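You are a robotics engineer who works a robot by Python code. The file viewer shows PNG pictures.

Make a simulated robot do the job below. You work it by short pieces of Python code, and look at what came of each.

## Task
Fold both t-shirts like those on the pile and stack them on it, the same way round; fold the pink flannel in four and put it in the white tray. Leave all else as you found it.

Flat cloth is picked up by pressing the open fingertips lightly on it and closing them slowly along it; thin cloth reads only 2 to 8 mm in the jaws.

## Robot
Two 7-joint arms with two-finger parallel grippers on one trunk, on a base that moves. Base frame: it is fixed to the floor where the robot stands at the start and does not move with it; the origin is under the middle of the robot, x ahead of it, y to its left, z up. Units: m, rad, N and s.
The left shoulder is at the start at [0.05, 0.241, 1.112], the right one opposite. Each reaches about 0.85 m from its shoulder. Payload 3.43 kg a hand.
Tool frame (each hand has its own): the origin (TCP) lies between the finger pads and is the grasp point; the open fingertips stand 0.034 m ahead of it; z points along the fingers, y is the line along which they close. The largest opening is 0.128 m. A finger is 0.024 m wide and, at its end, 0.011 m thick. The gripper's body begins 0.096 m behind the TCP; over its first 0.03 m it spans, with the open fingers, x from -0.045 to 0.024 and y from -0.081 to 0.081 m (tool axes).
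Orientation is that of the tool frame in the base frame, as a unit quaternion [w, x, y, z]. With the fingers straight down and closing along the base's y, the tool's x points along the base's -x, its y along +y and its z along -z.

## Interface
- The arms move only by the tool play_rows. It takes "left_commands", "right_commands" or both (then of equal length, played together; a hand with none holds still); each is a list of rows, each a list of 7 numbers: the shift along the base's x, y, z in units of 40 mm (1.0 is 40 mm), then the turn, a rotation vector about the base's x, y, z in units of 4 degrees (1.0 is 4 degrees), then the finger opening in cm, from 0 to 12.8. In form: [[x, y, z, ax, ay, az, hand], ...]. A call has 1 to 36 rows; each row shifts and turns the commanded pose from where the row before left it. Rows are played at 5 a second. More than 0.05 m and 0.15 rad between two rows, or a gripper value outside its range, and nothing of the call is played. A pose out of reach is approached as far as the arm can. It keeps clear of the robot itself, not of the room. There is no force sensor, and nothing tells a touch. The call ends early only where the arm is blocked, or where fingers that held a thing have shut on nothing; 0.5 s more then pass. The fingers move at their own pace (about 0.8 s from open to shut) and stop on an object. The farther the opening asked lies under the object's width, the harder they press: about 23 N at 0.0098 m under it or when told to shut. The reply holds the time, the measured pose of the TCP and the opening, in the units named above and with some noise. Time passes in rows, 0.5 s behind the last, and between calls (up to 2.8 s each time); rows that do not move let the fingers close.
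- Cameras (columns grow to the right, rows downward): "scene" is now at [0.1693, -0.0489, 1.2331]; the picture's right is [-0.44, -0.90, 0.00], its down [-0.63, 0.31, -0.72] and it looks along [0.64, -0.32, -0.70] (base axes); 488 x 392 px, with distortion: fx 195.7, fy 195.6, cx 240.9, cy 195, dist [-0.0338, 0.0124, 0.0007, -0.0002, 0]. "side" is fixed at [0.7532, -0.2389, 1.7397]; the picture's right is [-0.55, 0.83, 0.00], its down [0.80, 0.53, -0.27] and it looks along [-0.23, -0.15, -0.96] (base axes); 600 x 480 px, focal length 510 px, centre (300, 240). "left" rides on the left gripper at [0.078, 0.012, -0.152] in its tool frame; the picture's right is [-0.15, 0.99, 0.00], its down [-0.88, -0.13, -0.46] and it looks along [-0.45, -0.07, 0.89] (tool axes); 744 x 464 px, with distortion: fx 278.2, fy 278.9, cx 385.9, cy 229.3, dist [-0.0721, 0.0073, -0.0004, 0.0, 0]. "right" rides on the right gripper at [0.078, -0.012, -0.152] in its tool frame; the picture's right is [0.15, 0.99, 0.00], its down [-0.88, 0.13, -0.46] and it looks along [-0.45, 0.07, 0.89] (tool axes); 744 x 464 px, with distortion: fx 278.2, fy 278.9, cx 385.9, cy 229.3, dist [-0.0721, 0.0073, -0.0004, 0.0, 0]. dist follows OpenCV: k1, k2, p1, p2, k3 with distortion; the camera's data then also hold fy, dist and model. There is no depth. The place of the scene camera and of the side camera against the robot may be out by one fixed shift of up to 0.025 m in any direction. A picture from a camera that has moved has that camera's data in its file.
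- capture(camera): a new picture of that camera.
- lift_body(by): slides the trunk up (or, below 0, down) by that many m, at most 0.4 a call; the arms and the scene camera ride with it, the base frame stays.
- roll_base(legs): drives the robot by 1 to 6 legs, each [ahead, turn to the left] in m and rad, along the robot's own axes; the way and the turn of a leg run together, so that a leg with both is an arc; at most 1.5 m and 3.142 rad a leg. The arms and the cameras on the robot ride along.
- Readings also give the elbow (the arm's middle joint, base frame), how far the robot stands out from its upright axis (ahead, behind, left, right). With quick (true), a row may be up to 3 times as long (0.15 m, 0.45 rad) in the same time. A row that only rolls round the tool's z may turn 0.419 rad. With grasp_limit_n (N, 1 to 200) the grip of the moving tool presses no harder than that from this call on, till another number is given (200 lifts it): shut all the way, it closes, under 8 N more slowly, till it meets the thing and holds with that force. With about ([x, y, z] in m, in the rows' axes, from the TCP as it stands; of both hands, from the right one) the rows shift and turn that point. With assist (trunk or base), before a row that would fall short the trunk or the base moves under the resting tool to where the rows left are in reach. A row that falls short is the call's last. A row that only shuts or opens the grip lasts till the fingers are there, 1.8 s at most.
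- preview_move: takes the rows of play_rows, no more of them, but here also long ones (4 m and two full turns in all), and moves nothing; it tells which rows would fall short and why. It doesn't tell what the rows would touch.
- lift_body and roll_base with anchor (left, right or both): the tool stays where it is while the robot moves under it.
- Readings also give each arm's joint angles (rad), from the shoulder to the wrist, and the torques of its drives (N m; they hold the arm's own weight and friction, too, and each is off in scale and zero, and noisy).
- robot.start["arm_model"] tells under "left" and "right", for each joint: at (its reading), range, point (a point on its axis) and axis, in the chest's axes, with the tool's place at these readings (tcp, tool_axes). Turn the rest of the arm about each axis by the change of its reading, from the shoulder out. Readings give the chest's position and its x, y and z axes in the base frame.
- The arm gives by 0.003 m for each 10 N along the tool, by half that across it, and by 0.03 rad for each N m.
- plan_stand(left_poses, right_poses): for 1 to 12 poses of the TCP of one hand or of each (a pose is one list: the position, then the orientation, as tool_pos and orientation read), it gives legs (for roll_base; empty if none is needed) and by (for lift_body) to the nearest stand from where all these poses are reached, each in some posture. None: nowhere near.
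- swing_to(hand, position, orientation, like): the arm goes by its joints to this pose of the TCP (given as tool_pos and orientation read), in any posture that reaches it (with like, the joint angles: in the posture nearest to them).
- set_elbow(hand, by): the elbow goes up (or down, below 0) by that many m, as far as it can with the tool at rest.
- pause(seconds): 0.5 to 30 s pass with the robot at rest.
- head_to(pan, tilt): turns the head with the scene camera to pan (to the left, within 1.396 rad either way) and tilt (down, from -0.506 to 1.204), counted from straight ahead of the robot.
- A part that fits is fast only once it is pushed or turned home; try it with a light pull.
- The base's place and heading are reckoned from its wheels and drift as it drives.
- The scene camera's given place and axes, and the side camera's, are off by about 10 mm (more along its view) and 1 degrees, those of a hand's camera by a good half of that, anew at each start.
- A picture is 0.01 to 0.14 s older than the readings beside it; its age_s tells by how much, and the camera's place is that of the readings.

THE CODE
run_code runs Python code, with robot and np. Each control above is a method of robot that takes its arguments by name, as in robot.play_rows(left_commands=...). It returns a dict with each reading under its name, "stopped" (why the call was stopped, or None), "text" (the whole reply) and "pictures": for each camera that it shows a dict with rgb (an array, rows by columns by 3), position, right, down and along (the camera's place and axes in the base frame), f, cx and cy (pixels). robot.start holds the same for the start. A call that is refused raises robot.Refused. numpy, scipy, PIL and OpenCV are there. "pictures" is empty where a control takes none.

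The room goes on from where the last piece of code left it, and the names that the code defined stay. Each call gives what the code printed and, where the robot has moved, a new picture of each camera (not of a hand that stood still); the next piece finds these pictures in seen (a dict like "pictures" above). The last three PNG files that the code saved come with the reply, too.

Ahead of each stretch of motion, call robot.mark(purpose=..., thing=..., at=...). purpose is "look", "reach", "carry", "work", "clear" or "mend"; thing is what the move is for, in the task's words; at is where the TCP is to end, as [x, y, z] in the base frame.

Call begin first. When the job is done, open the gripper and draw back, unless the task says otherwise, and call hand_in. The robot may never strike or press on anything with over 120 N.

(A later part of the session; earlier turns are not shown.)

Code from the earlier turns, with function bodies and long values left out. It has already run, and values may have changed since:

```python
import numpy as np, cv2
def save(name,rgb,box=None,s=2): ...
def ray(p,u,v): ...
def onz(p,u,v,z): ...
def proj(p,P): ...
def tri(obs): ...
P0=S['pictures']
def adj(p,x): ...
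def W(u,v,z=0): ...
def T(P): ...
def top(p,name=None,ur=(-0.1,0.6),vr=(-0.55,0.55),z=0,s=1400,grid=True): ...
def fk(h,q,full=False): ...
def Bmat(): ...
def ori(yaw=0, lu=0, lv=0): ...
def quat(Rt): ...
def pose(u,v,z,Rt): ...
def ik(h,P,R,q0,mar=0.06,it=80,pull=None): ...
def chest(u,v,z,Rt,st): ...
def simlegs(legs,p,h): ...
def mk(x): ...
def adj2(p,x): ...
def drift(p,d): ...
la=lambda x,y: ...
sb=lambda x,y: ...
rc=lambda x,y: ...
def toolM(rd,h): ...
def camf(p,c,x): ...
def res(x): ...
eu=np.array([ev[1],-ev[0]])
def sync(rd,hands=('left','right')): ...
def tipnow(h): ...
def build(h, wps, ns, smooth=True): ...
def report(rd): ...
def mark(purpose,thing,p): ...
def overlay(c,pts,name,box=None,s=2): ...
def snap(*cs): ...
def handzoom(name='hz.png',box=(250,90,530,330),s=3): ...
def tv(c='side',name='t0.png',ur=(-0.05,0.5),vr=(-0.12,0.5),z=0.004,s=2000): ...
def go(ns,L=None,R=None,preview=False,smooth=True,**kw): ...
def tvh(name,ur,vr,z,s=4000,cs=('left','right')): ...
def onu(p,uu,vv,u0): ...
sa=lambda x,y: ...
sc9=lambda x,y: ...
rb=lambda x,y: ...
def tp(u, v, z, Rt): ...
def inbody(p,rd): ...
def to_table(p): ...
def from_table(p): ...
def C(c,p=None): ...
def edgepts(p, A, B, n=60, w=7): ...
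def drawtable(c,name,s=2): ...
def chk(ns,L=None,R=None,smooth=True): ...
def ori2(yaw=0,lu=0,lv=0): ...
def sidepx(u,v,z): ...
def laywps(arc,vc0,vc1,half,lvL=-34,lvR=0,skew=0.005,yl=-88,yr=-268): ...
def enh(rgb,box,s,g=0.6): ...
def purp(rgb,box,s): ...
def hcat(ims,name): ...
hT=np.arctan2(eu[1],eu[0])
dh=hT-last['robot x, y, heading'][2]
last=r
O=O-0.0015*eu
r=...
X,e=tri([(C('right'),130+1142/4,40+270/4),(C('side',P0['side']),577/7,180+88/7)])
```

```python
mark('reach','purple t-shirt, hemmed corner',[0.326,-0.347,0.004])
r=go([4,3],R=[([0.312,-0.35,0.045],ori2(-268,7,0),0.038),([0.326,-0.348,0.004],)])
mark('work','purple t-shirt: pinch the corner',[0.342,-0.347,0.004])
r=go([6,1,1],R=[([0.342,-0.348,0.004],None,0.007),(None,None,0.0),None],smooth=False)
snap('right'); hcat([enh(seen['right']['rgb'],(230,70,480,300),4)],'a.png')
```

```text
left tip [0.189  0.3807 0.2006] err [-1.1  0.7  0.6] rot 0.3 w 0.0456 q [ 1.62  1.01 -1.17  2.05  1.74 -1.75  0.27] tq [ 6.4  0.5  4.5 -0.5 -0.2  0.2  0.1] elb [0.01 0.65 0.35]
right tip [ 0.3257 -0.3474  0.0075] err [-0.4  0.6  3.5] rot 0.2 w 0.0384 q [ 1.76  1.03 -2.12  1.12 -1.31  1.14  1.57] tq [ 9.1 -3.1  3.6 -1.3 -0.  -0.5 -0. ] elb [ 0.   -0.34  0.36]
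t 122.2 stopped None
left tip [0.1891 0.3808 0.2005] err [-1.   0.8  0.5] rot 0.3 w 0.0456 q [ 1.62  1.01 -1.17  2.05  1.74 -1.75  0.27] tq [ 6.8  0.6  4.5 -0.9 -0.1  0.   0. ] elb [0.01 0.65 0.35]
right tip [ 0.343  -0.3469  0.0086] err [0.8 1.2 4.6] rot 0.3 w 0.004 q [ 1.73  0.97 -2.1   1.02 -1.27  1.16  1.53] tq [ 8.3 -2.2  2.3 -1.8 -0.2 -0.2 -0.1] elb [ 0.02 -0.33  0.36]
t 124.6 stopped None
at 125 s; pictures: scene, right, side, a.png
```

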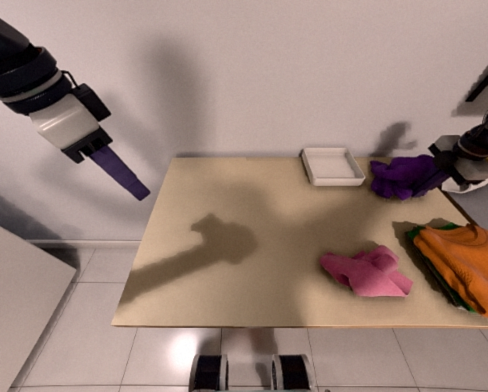

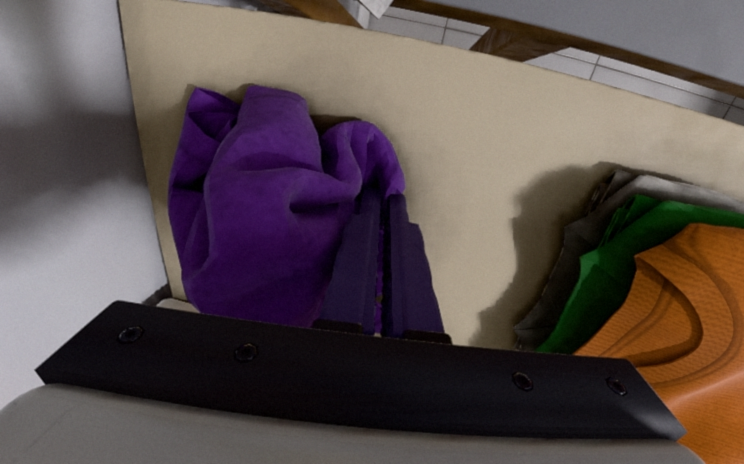

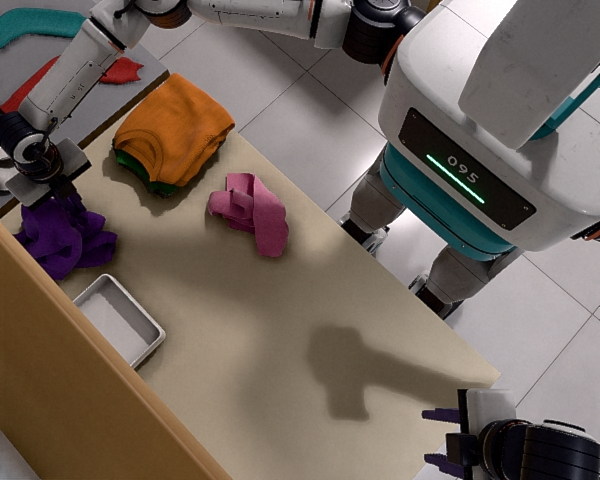

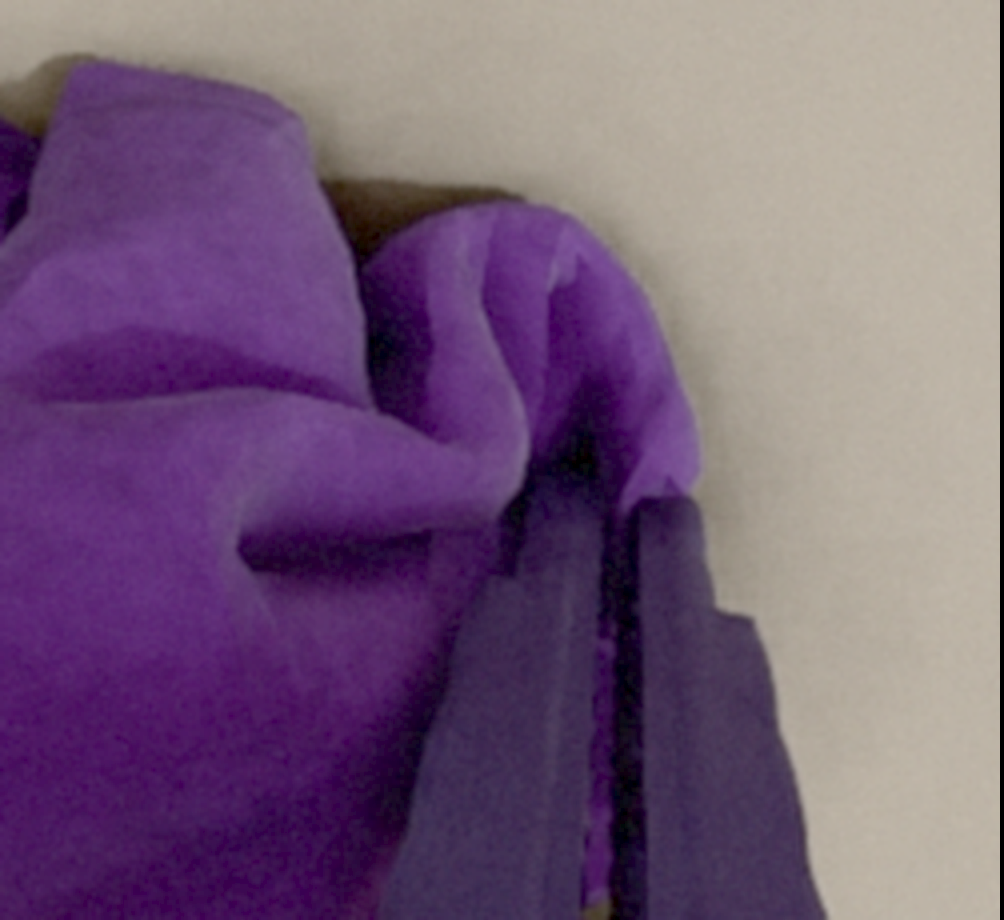

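```python
mark('carry','purple t-shirt: lift to unfold',[0.29,-0.26,0.50])
r=go([5,7,7],R=[([0.348,-0.335,0.14],ori2(-262,16,0)),([0.325,-0.31,0.33],ori2(-255,44,6)),([0.29,-0.27,0.51],ori2(-250,68,14))])
snap('right','scene','side','left'); hcat([enh(seen['scene']['rgb'],(330,0,488,240),4),enh(seen['side']['rgb'],(0,60,200,300),4)],'a.png')
```

```text
left tip [0.1897 0.3803 0.2004] err [-0.4  0.3  0.4] rot 0.3 w 0.0456 q [ 1.62  1.01 -1.17  2.05  1.75 -1.75  0.27] tq [ 7.1  0.2  4.4 -1.3 -0.1  0.1  0.1] elb [0.01 0.65 0.35]
right tip [ 0.2895 -0.2698  0.5097] err [-0.5  0.3 -0.3] rot 0.2 w 0.004 q [ 2.6   1.47 -1.7   1.71 -1.39  1.24  1.4 ] tq [  5.1 -10.    5.2  -1.3  -0.1  -1.4  -0.2] elb [-0.14 -0.39  0.38]
t 128.9 stopped None
at 131 s; pictures: scene, right, side, a.png
```

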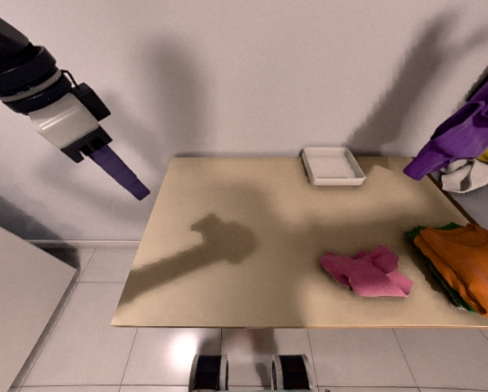

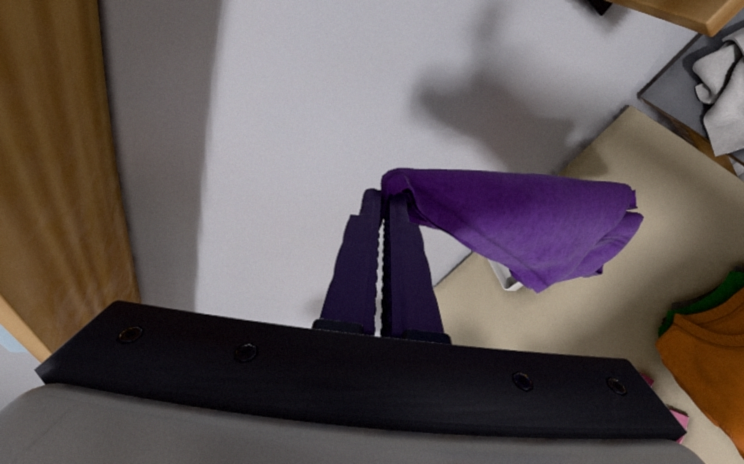

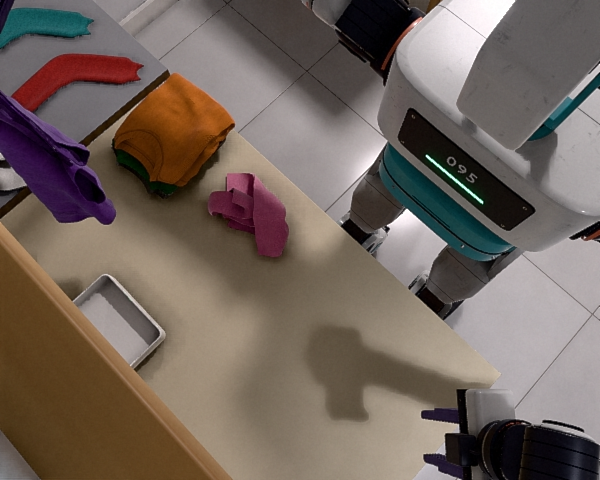

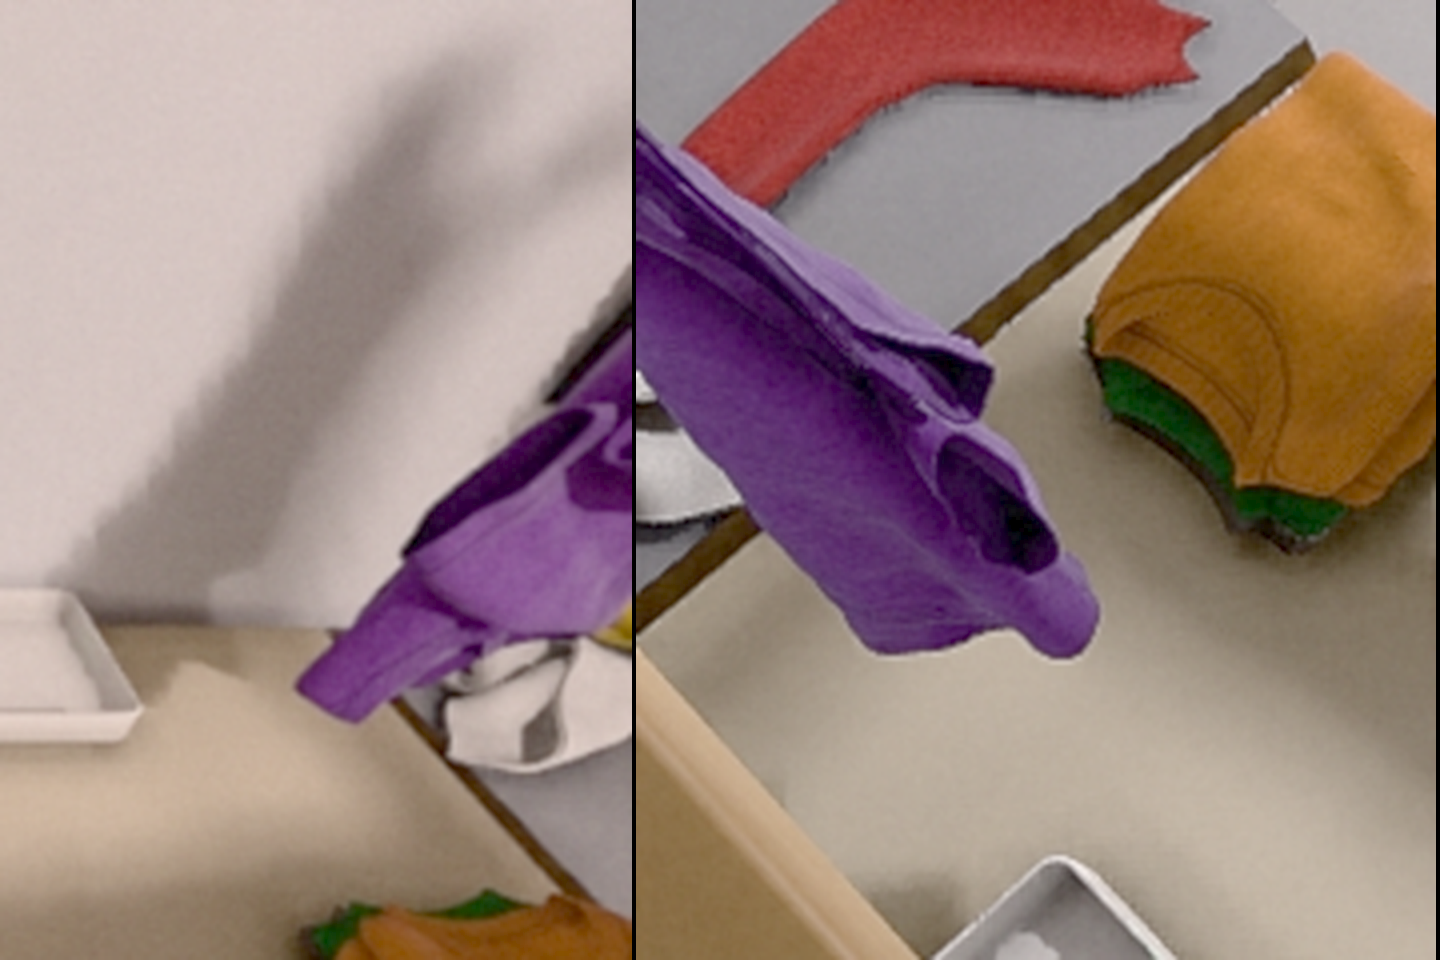

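```python
Rc=C('right')
for px in [(104,100),(130,220)]: print('shelf at wall',onu(Rc,*px,0.54).round(3))
mark('carry','purple t-shirt to the work area',[0.29,0.10,0.51])
r=go([6,7],R=[([0.29,-0.10,0.52],ori2(-240,68,25)),([0.29,0.10,0.51],ori2(-235,68,38))])
robot.pause(seconds=0.5)
snap('right','scene','side','left'); hcat([enh(seen['scene']['rgb'],(190,0,370,240),4),enh(seen['side']['rgb'],(100,230,330,480),4)],'a.png')
```

```text
shelf at wall [ 0.54  -0.131  0.765]
shelf at wall [0.54  0.084 0.755]
left tip [0.1897 0.3801 0.2003] err [-0.4  0.1  0.3] rot 0.3 w 0.0456 q [ 1.62  1.01 -1.17  2.05  1.74 -1.75  0.27] tq [ 6.3  0.7  4.5 -1.1 -0.   0.   0. ] elb [0.01 0.65 0.35]
right tip [0.2898 0.1    0.5093] err [-0.2 -0.  -0.7] rot 0.1 w 0.0037 q [ 2.44  0.94 -1.69  1.99 -1.5   0.75  1.86] tq [ 7.3 -3.5  5.2 -4.8 -0.5 -1.  -0.2] elb [-0.04 -0.32  0.49]
t 134.6 stopped None
at 138 s; pictures: scene, right, side, a.png
```

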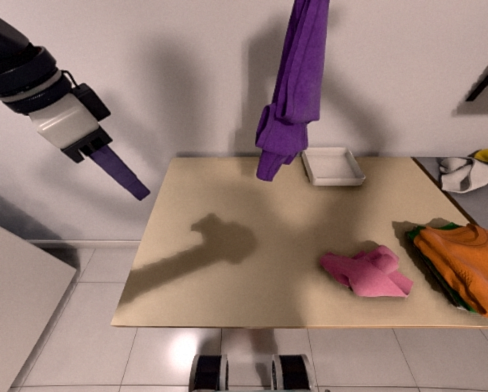

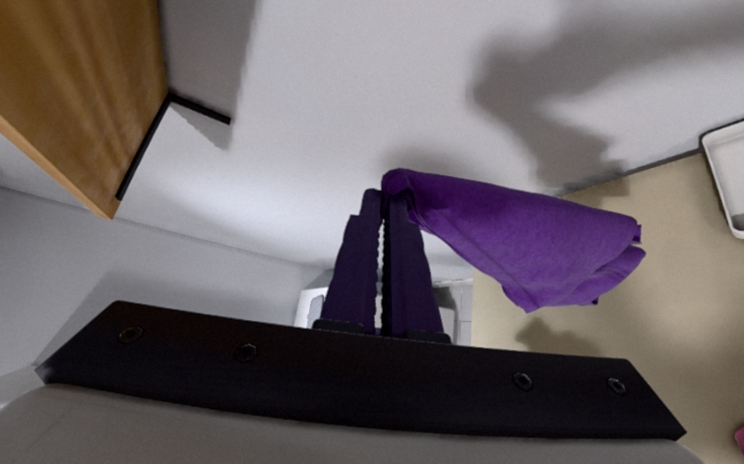

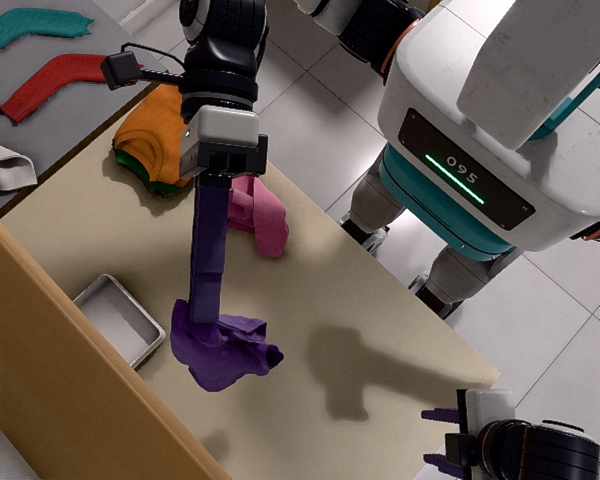

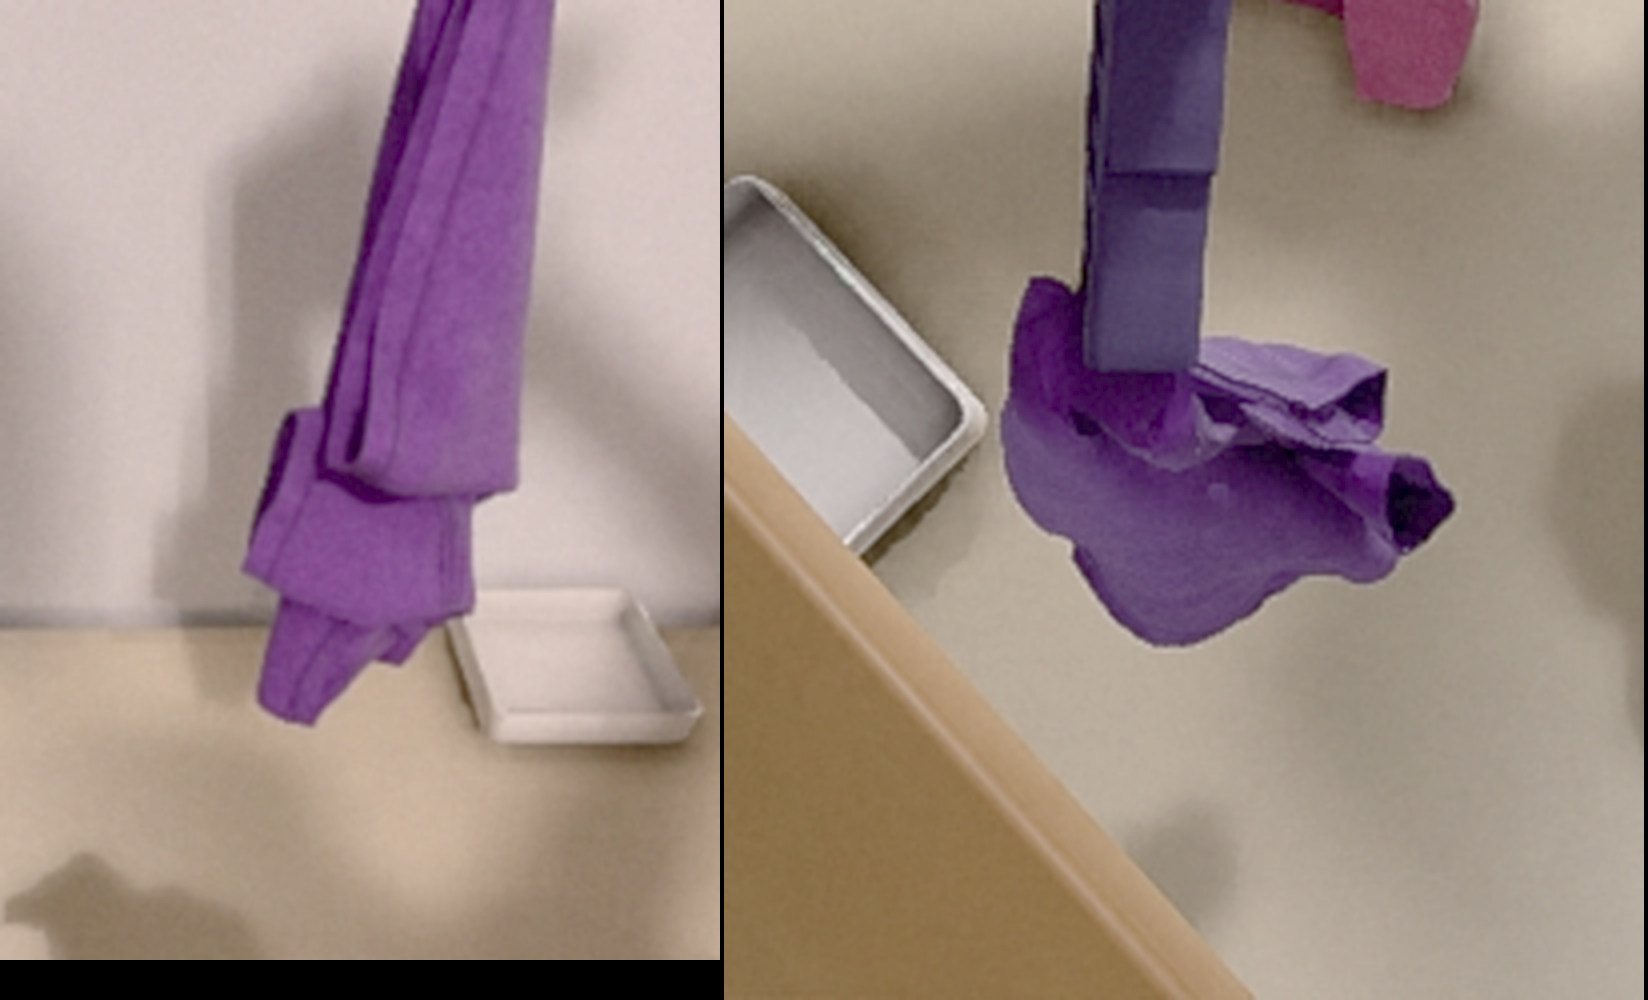

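```python
s4=lambda x,y:(100+(x-724)/4-.5,230+y/4-.5); c4=lambda x,y:(190+x/4-.5,y/4-.5)
for n,a,b in [('corner a',(1385,370),(358,462)),('corner b',(1380,440),(328,465)),('seam far',(1210,340),(518,488)),('sleeve low',(1410,550),(245,570)),('sleeve top',(1420,460),(292,410))]:
    X,e=tri([(C('side'),*s4(*a)),(C('scene'),*c4(*b))]); print(n,T(X).round(3),e)
top(C('side'),'t0.png',(0.15,0.42),(0.0,0.27),0.23,3500)
hcat([enh(seen['right']['rgb'],(370,150,660,330),5)],'a.png')
```

```text
corner a [0.248 0.119 0.305] [0.0053, 0.0053]
corner b [0.264 0.131 0.295] [0.0032, 0.0032]
seam far [0.278 0.053 0.277] [0.0082, 0.0082]
sleeve low [0.283 0.161 0.231] [0.0059, 0.0059]
sleeve top [0.26  0.148 0.321] [0.0039, 0.0039]
at 138 s; pictures: t0.png, a.png
```

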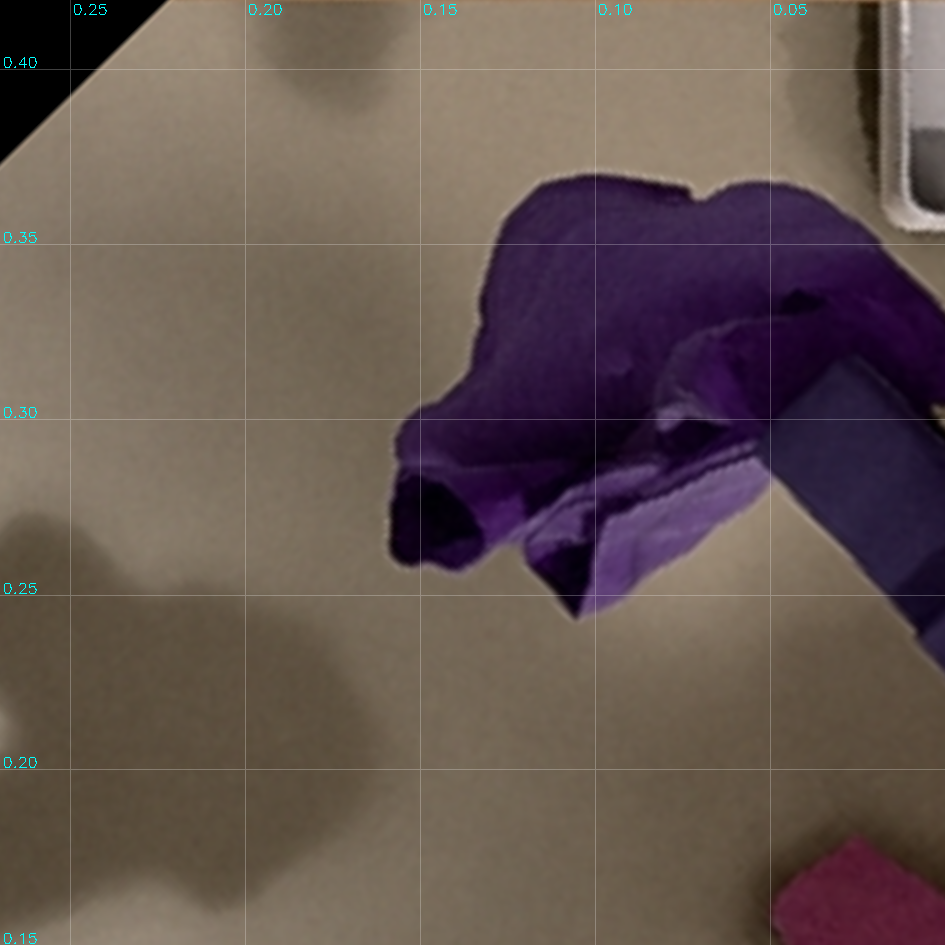

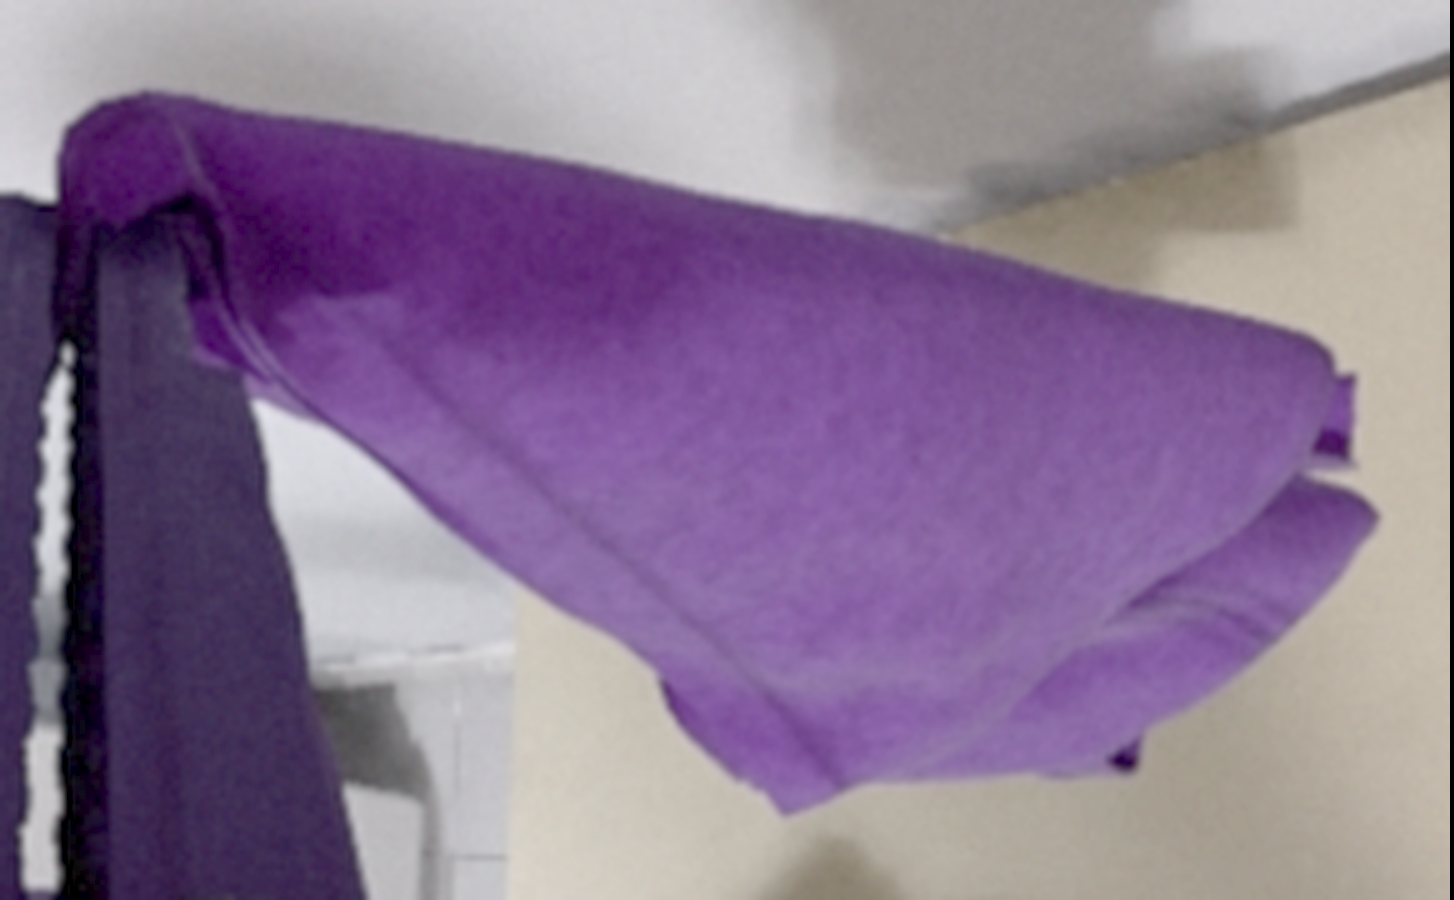

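```python
def avg(c,n=5):
    ims=[]
    for i in range(n):
        p=robot.capture(camera=c)['pictures'][c]; ims.append(np.asarray(p['rgb']).astype(float))
    p=dict(p); p['rgb']=np.mean(ims,0); seen[c]=p; return p
def sharp(rgb,box,s,g=0.6):
    a=np.asarray(rgb).astype(np.float32)[box[1]:box[3],box[0]:box[2]]
    a=cv2.resize(a,None,fx=s,fy=s,interpolation=cv2.INTER_CUBIC); a=np.clip(a,0,255)
    y=a.mean(2); hp=(y-cv2.GaussianBlur(y,(0,0),2.0*s))/(cv2.GaussianBlur(y,(0,0),2.0*s)+5)
    return np.clip(255*(a/255)**g*(1+1.5*hp[...,None]),0,255).astype(np.uint8)
avg('side'); avg('scene')
hcat([sharp(seen['side']['rgb'],(165,290,295,400),7),sharp(seen['scene']['rgb'],(245,60,330,190),7)],'a.png')
```

```text
at 140 s; pictures: a.png
```

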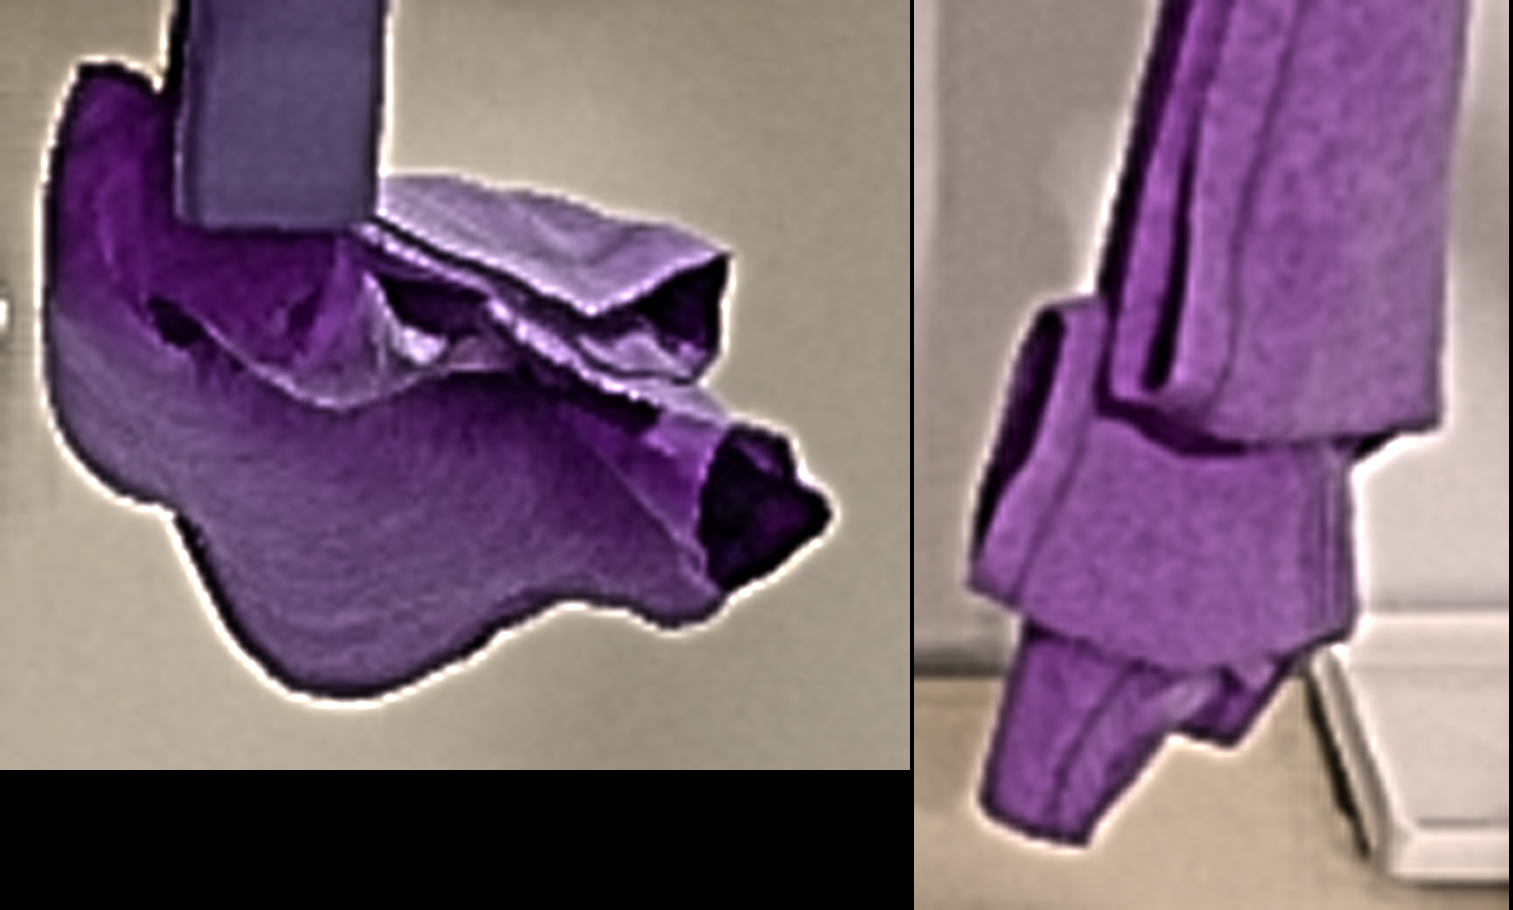

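```python
def look(zd,xh):
    z=np.array(zd,float); z/=np.linalg.norm(z); x=np.array(xh,float); x-=z*(x@z); x/=np.linalg.norm(x); return np.c_[x,np.cross(z,x),z]
dL=np.array([0.48,-0.84,-0.25]); dL/=np.linalg.norm(dL); oL=look(dL,[0,0,-1])
B=np.array([0.255,0.12,0.312])
mark('reach','purple t-shirt, free hem corner',B)
r=go([10],L=[(B-0.11*dL,oL,0.045)])
snap('left','scene','side'); hcat([sharp(seen['left']['rgb'],(280,0,520,340),3.2)],'a.png')
```

```text
left tip [0.2022 0.2123 0.3398] err [ 0.  -0.1  0.2] rot 0.3 w 0.0456 q [ 1.29  1.25 -0.96  2.4   1.6  -0.56  0.16] tq [ 4.9  2.2  4.5 -1.1 -0.1  1.3  0.1] elb [-0.06  0.69  0.32]
right tip [0.2899 0.0998 0.5093] err [-0.1 -0.2 -0.7] rot 0.1 w 0.0037 q [ 2.44  0.94 -1.69  1.99 -1.5   0.75  1.86] tq [ 7.8 -3.9  5.  -4.8 -0.6 -1.1 -0.1] elb [-0.04 -0.32  0.49]
t 142.6 stopped None
at 143 s; pictures: scene, left, side, a.png
```

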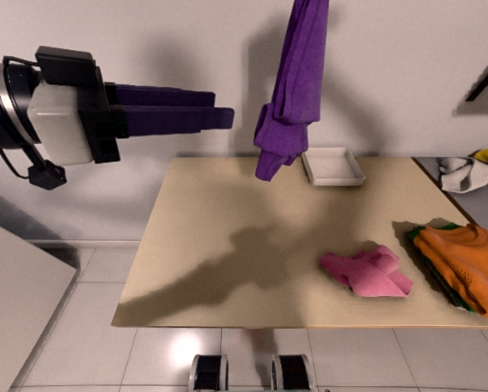

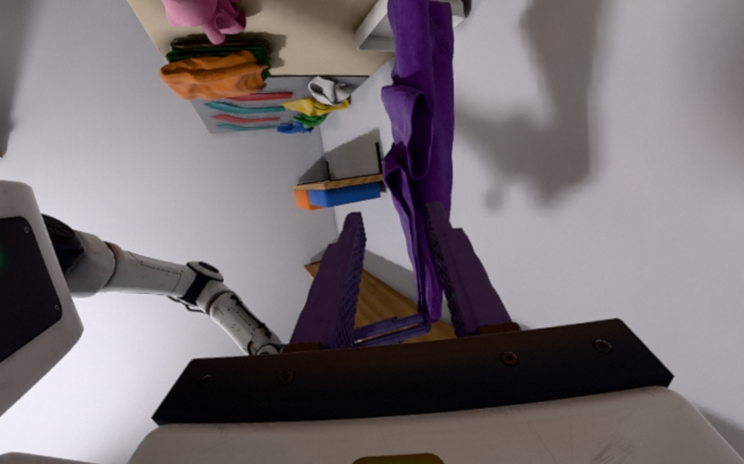

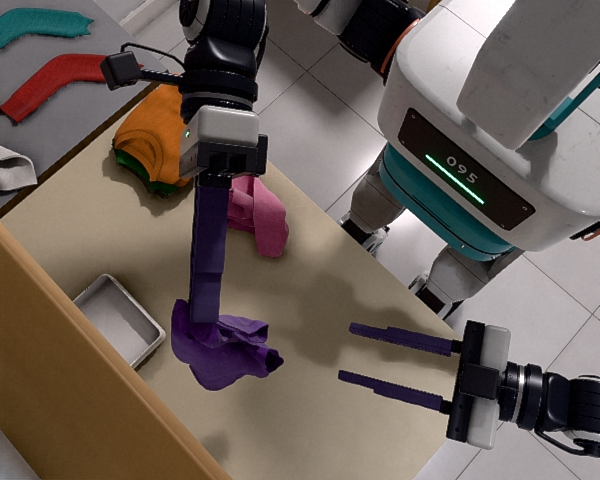

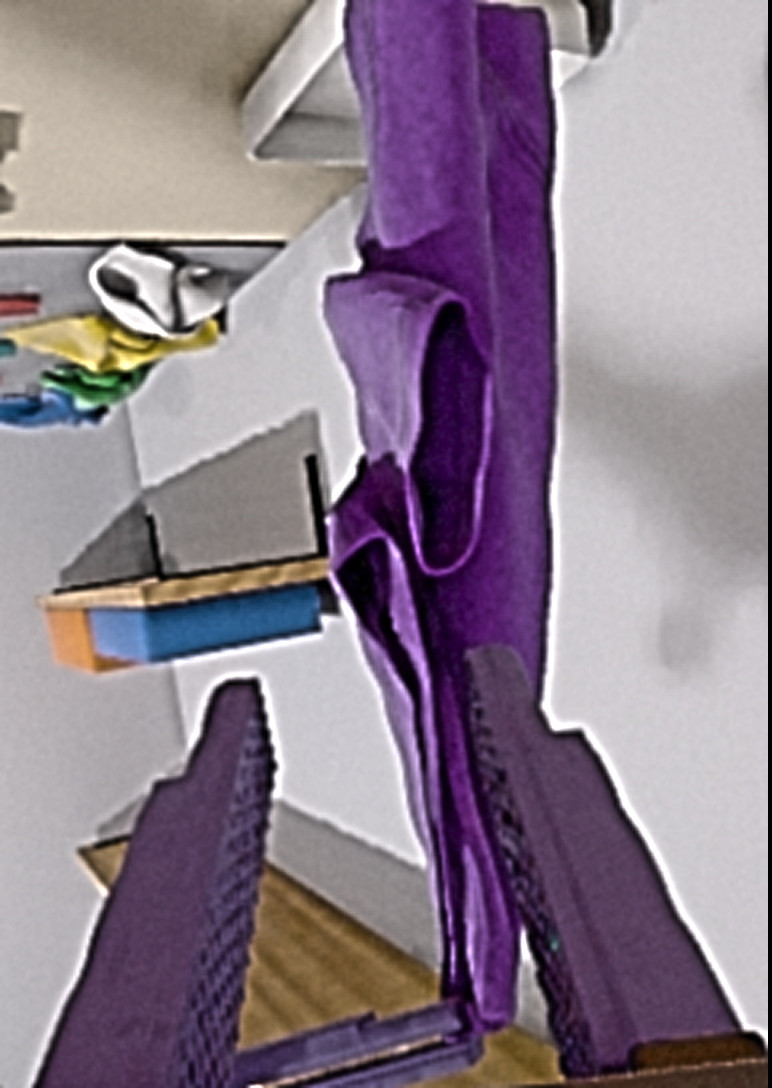

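```python
snap('left','side','scene')
hcat([sharp(seen['left']['rgb'],(365,120,455,240),8),sharp(seen['side']['rgb'],(225,305,300,385),10)],'a.png')
hcat([sharp(seen['scene']['rgb'],(245,70,330,160),10)],'b.png')
```

```text
at 143 s; pictures: a.png, b.png
```

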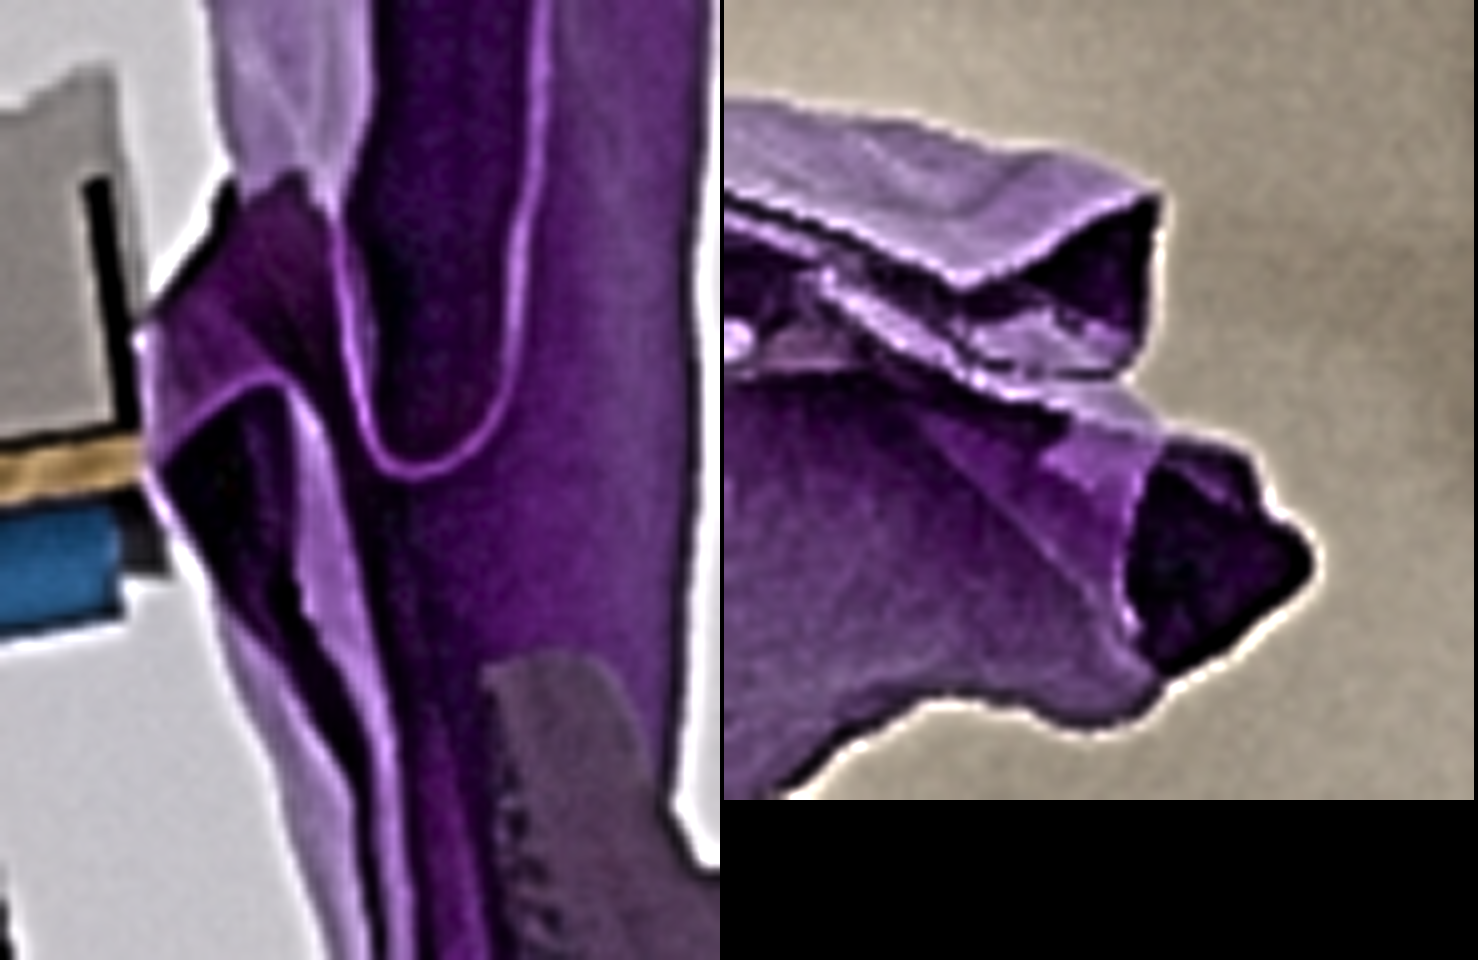

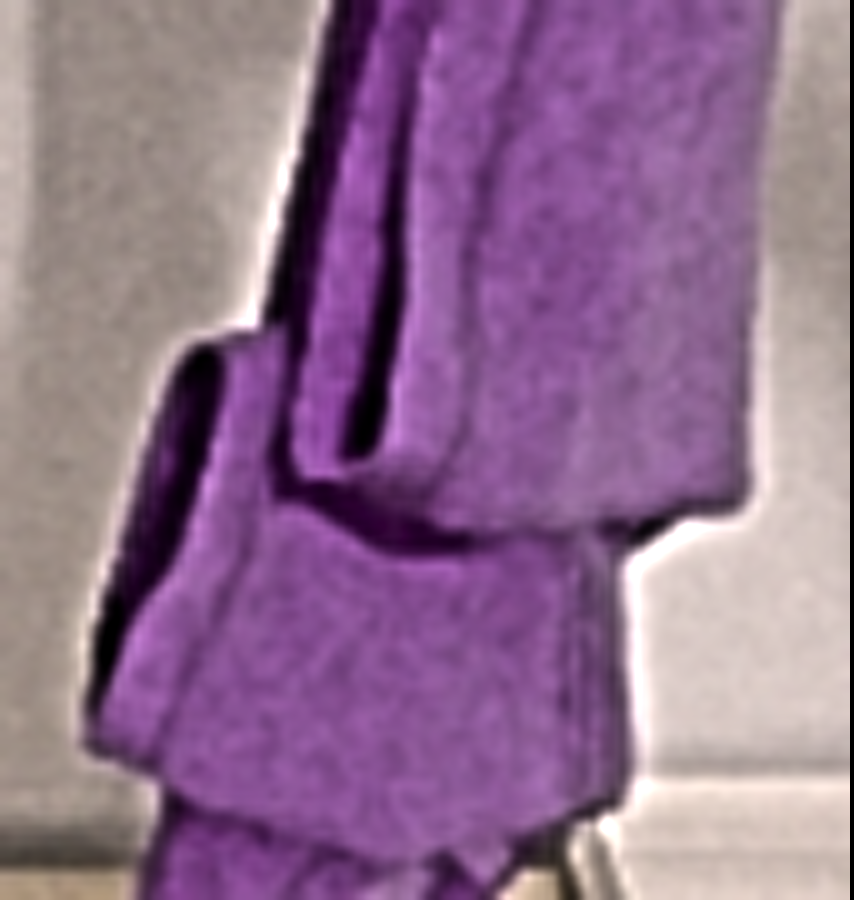

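```python
l8=lambda x,y:(365+x/8-.5,120+y/8-.5); s10=lambda x,y:(225+(x-724)/10-.5,305+y/10-.5); c10=lambda x,y:(245+x/10-.5,70+y/10-.5)
tipL,RL,_=tipnow('left')
for n,a,b,c in [('outer',(160,472),(1158,195),(378,458)),('inner',(280,378),(1125,370),(305,475)),('sleeve top',(415,470),(1135,500),(205,345))]:
    X,e=tri([(C('left'),*l8(*a)),(C('side'),*s10(*b))]); X2,e2=tri([(C('left'),*l8(*a)),(C('scene'),*c10(*c))])
    print(n,T(X).round(3),e,T(X2).round(3),e2,'tool',(RL.T@(T(X)-tipL)).round(3),(RL.T@(T(X2)-tipL)).round(3))
print(RL.round(2))
```

```text
outer [0.246 0.119 0.312] [0.0013, 0.0013] [0.242 0.121 0.31 ] [0.0022, 0.0022] tool [ 0.001 -0.009  0.106] [ 0.004 -0.011  0.103]
inner [0.262 0.129 0.302] [0.0033, 0.0033] [0.256 0.13  0.3  ] [0.0025, 0.0025] tool [0.011 0.011 0.108] [0.014 0.006 0.105]
sleeve top [0.273 0.143 0.316] [0.0033, 0.0033] [0.266 0.147 0.315] [0.0005, 0.0005] tool [-0.001  0.027  0.098] [0.001 0.023 0.092]
[[-0.12  0.87  0.48]
 [ 0.22  0.5  -0.84]
 [-0.97 -0.   -0.25]]
at 143 s; pictures: none, as the robot has not moved
```

```python
tg=tipL+RL@np.array([-0.011,-0.0015,0.127]); mid=tipL+RL@np.array([-0.015,-0.003,0.07])
mark('reach','purple t-shirt, free hem corner',tg)
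r=go([3,5],L=[(mid,None,0.036),(tg,)])
snap('left','side','scene')
hcat([sharp(seen['left']['rgb'],(330,110,470,290),5),sharp(seen['side']['rgb'],(215,295,330,385),8)],'a.png')
```

```text
left tip [0.2636 0.1029 0.3187] err [0.5 0.4 0.2] rot 0.3 w 0.0366 q [ 1.32  0.76 -1.11  2.17  1.08 -0.66  0.48] tq [ 7.4  1.3  5.6  0.4 -0.5  1.2  0.1] elb [0.06 0.6  0.29]
right tip [0.2902 0.1004 0.5096] err [ 0.2  0.4 -0.4] rot 0.1 w 0.0037 q [ 2.44  0.93 -1.69  1.99 -1.5   0.75  1.86] tq [ 7.6 -3.4  4.9 -5.1 -0.5 -1.1 -0.2] elb [-0.04 -0.32  0.49]
t 144.4 stopped None
at 145 s; pictures: scene, left, side, a.png
```

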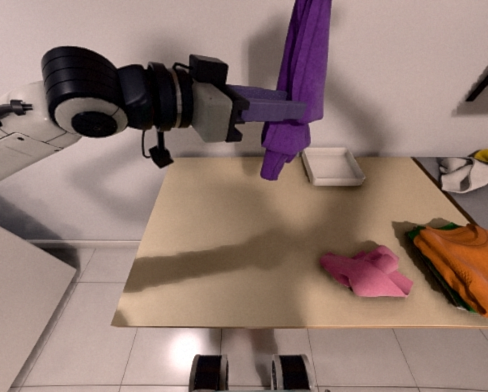

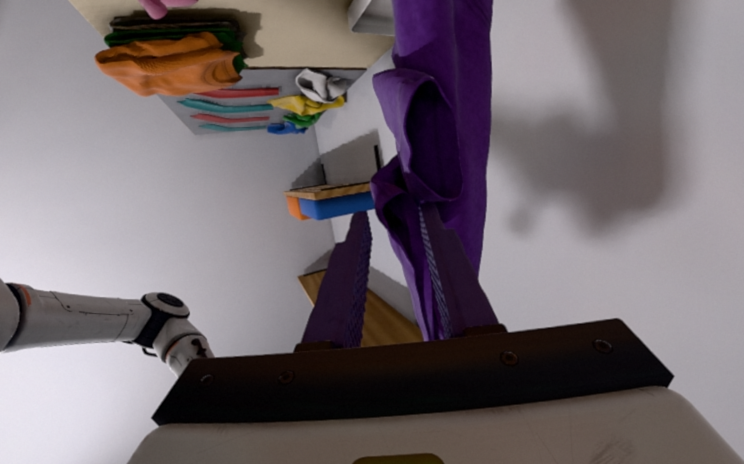

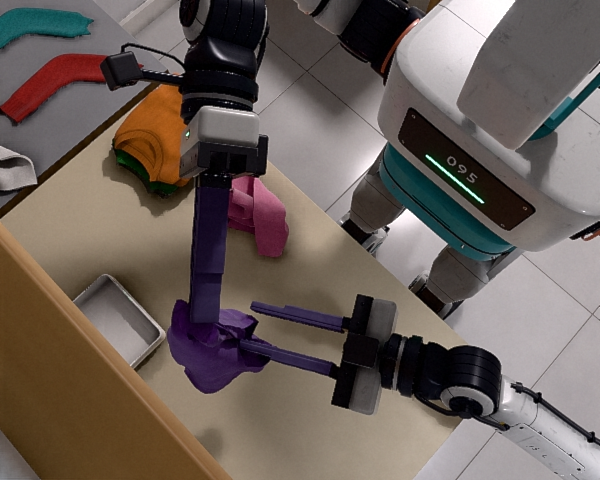

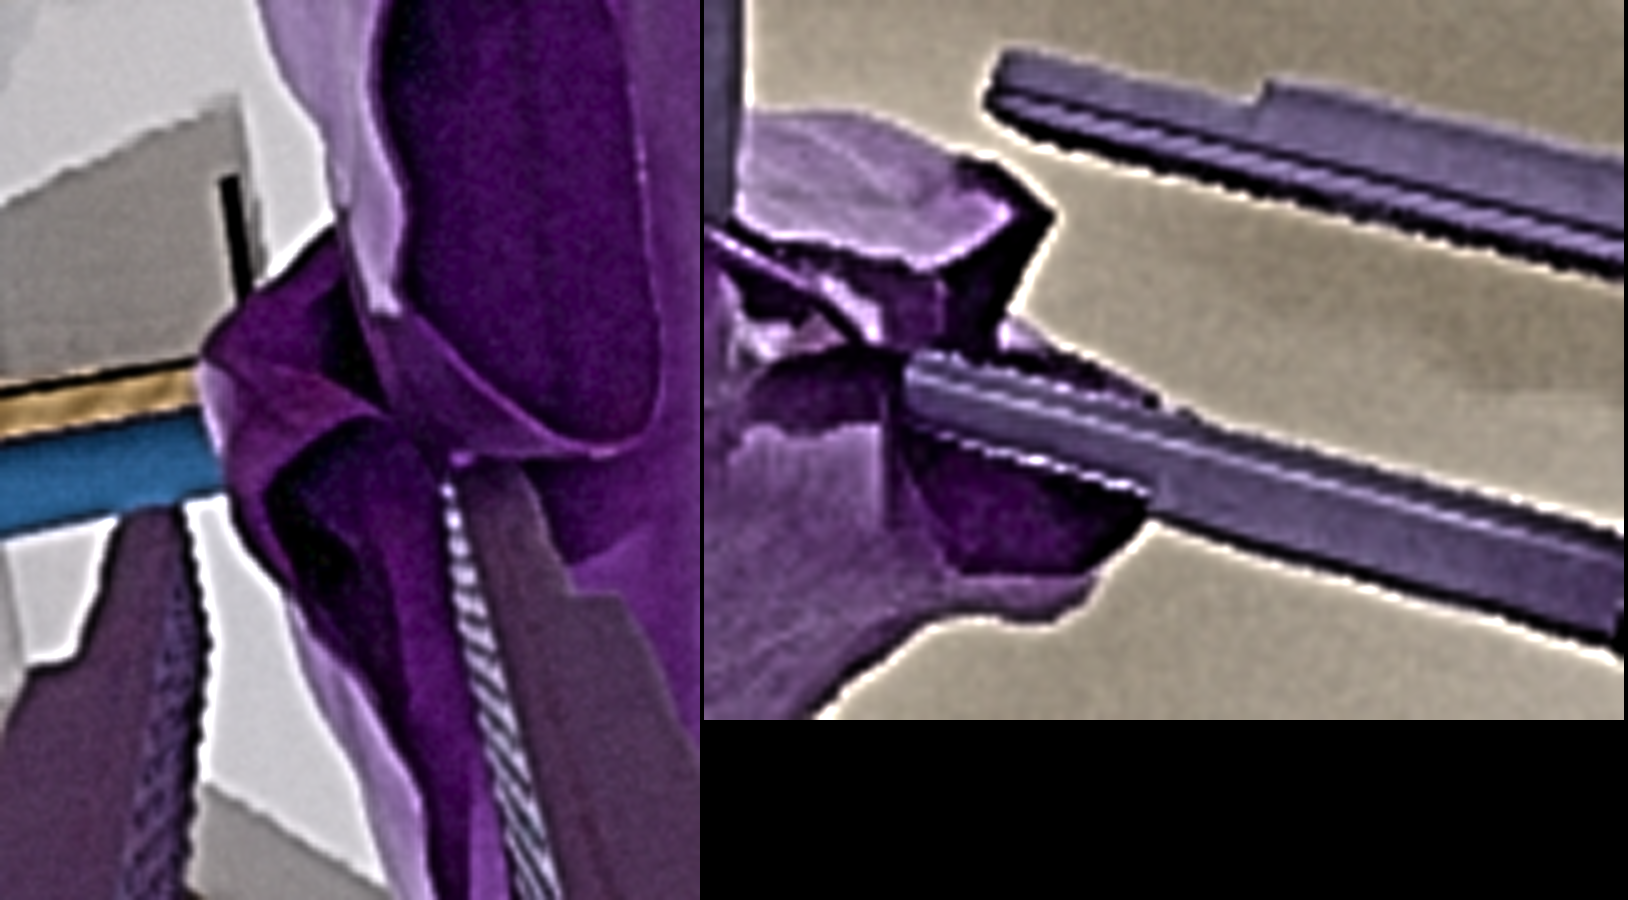

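```python
tg2=tipL+RL@np.array([-0.011,-0.009,0.129]); tg3=tipL+RL@np.array([-0.010,-0.009,0.136])
r=go([2,2],L=[(tg2,),(tg3,)])
snap('left','side')
hcat([sharp(seen['left']['rgb'],(330,110,470,290),5),sharp(seen['side']['rgb'],(215,295,330,385),8)],'a.png')
```

```text
left tip [0.2608 0.0919 0.3151] err [-0.   0.5 -0.2] rot 0.3 w 0.0366 q [ 1.31  0.72 -1.11  2.17  1.03 -0.68  0.52] tq [ 7.5  1.   5.7  0.3 -0.6  1.1  0.1] elb [0.06 0.59 0.28]
right tip [0.2902 0.1004 0.5096] err [ 0.2  0.4 -0.4] rot 0.1 w 0.0037 q [ 2.44  0.93 -1.69  1.99 -1.5   0.75  1.86] tq [ 8.  -3.8  4.9 -5.  -0.6 -1.1 -0.2] elb [-0.04 -0.32  0.49]
t 146.5 stopped None
at 148 s; pictures: scene, left, side, a.png
```

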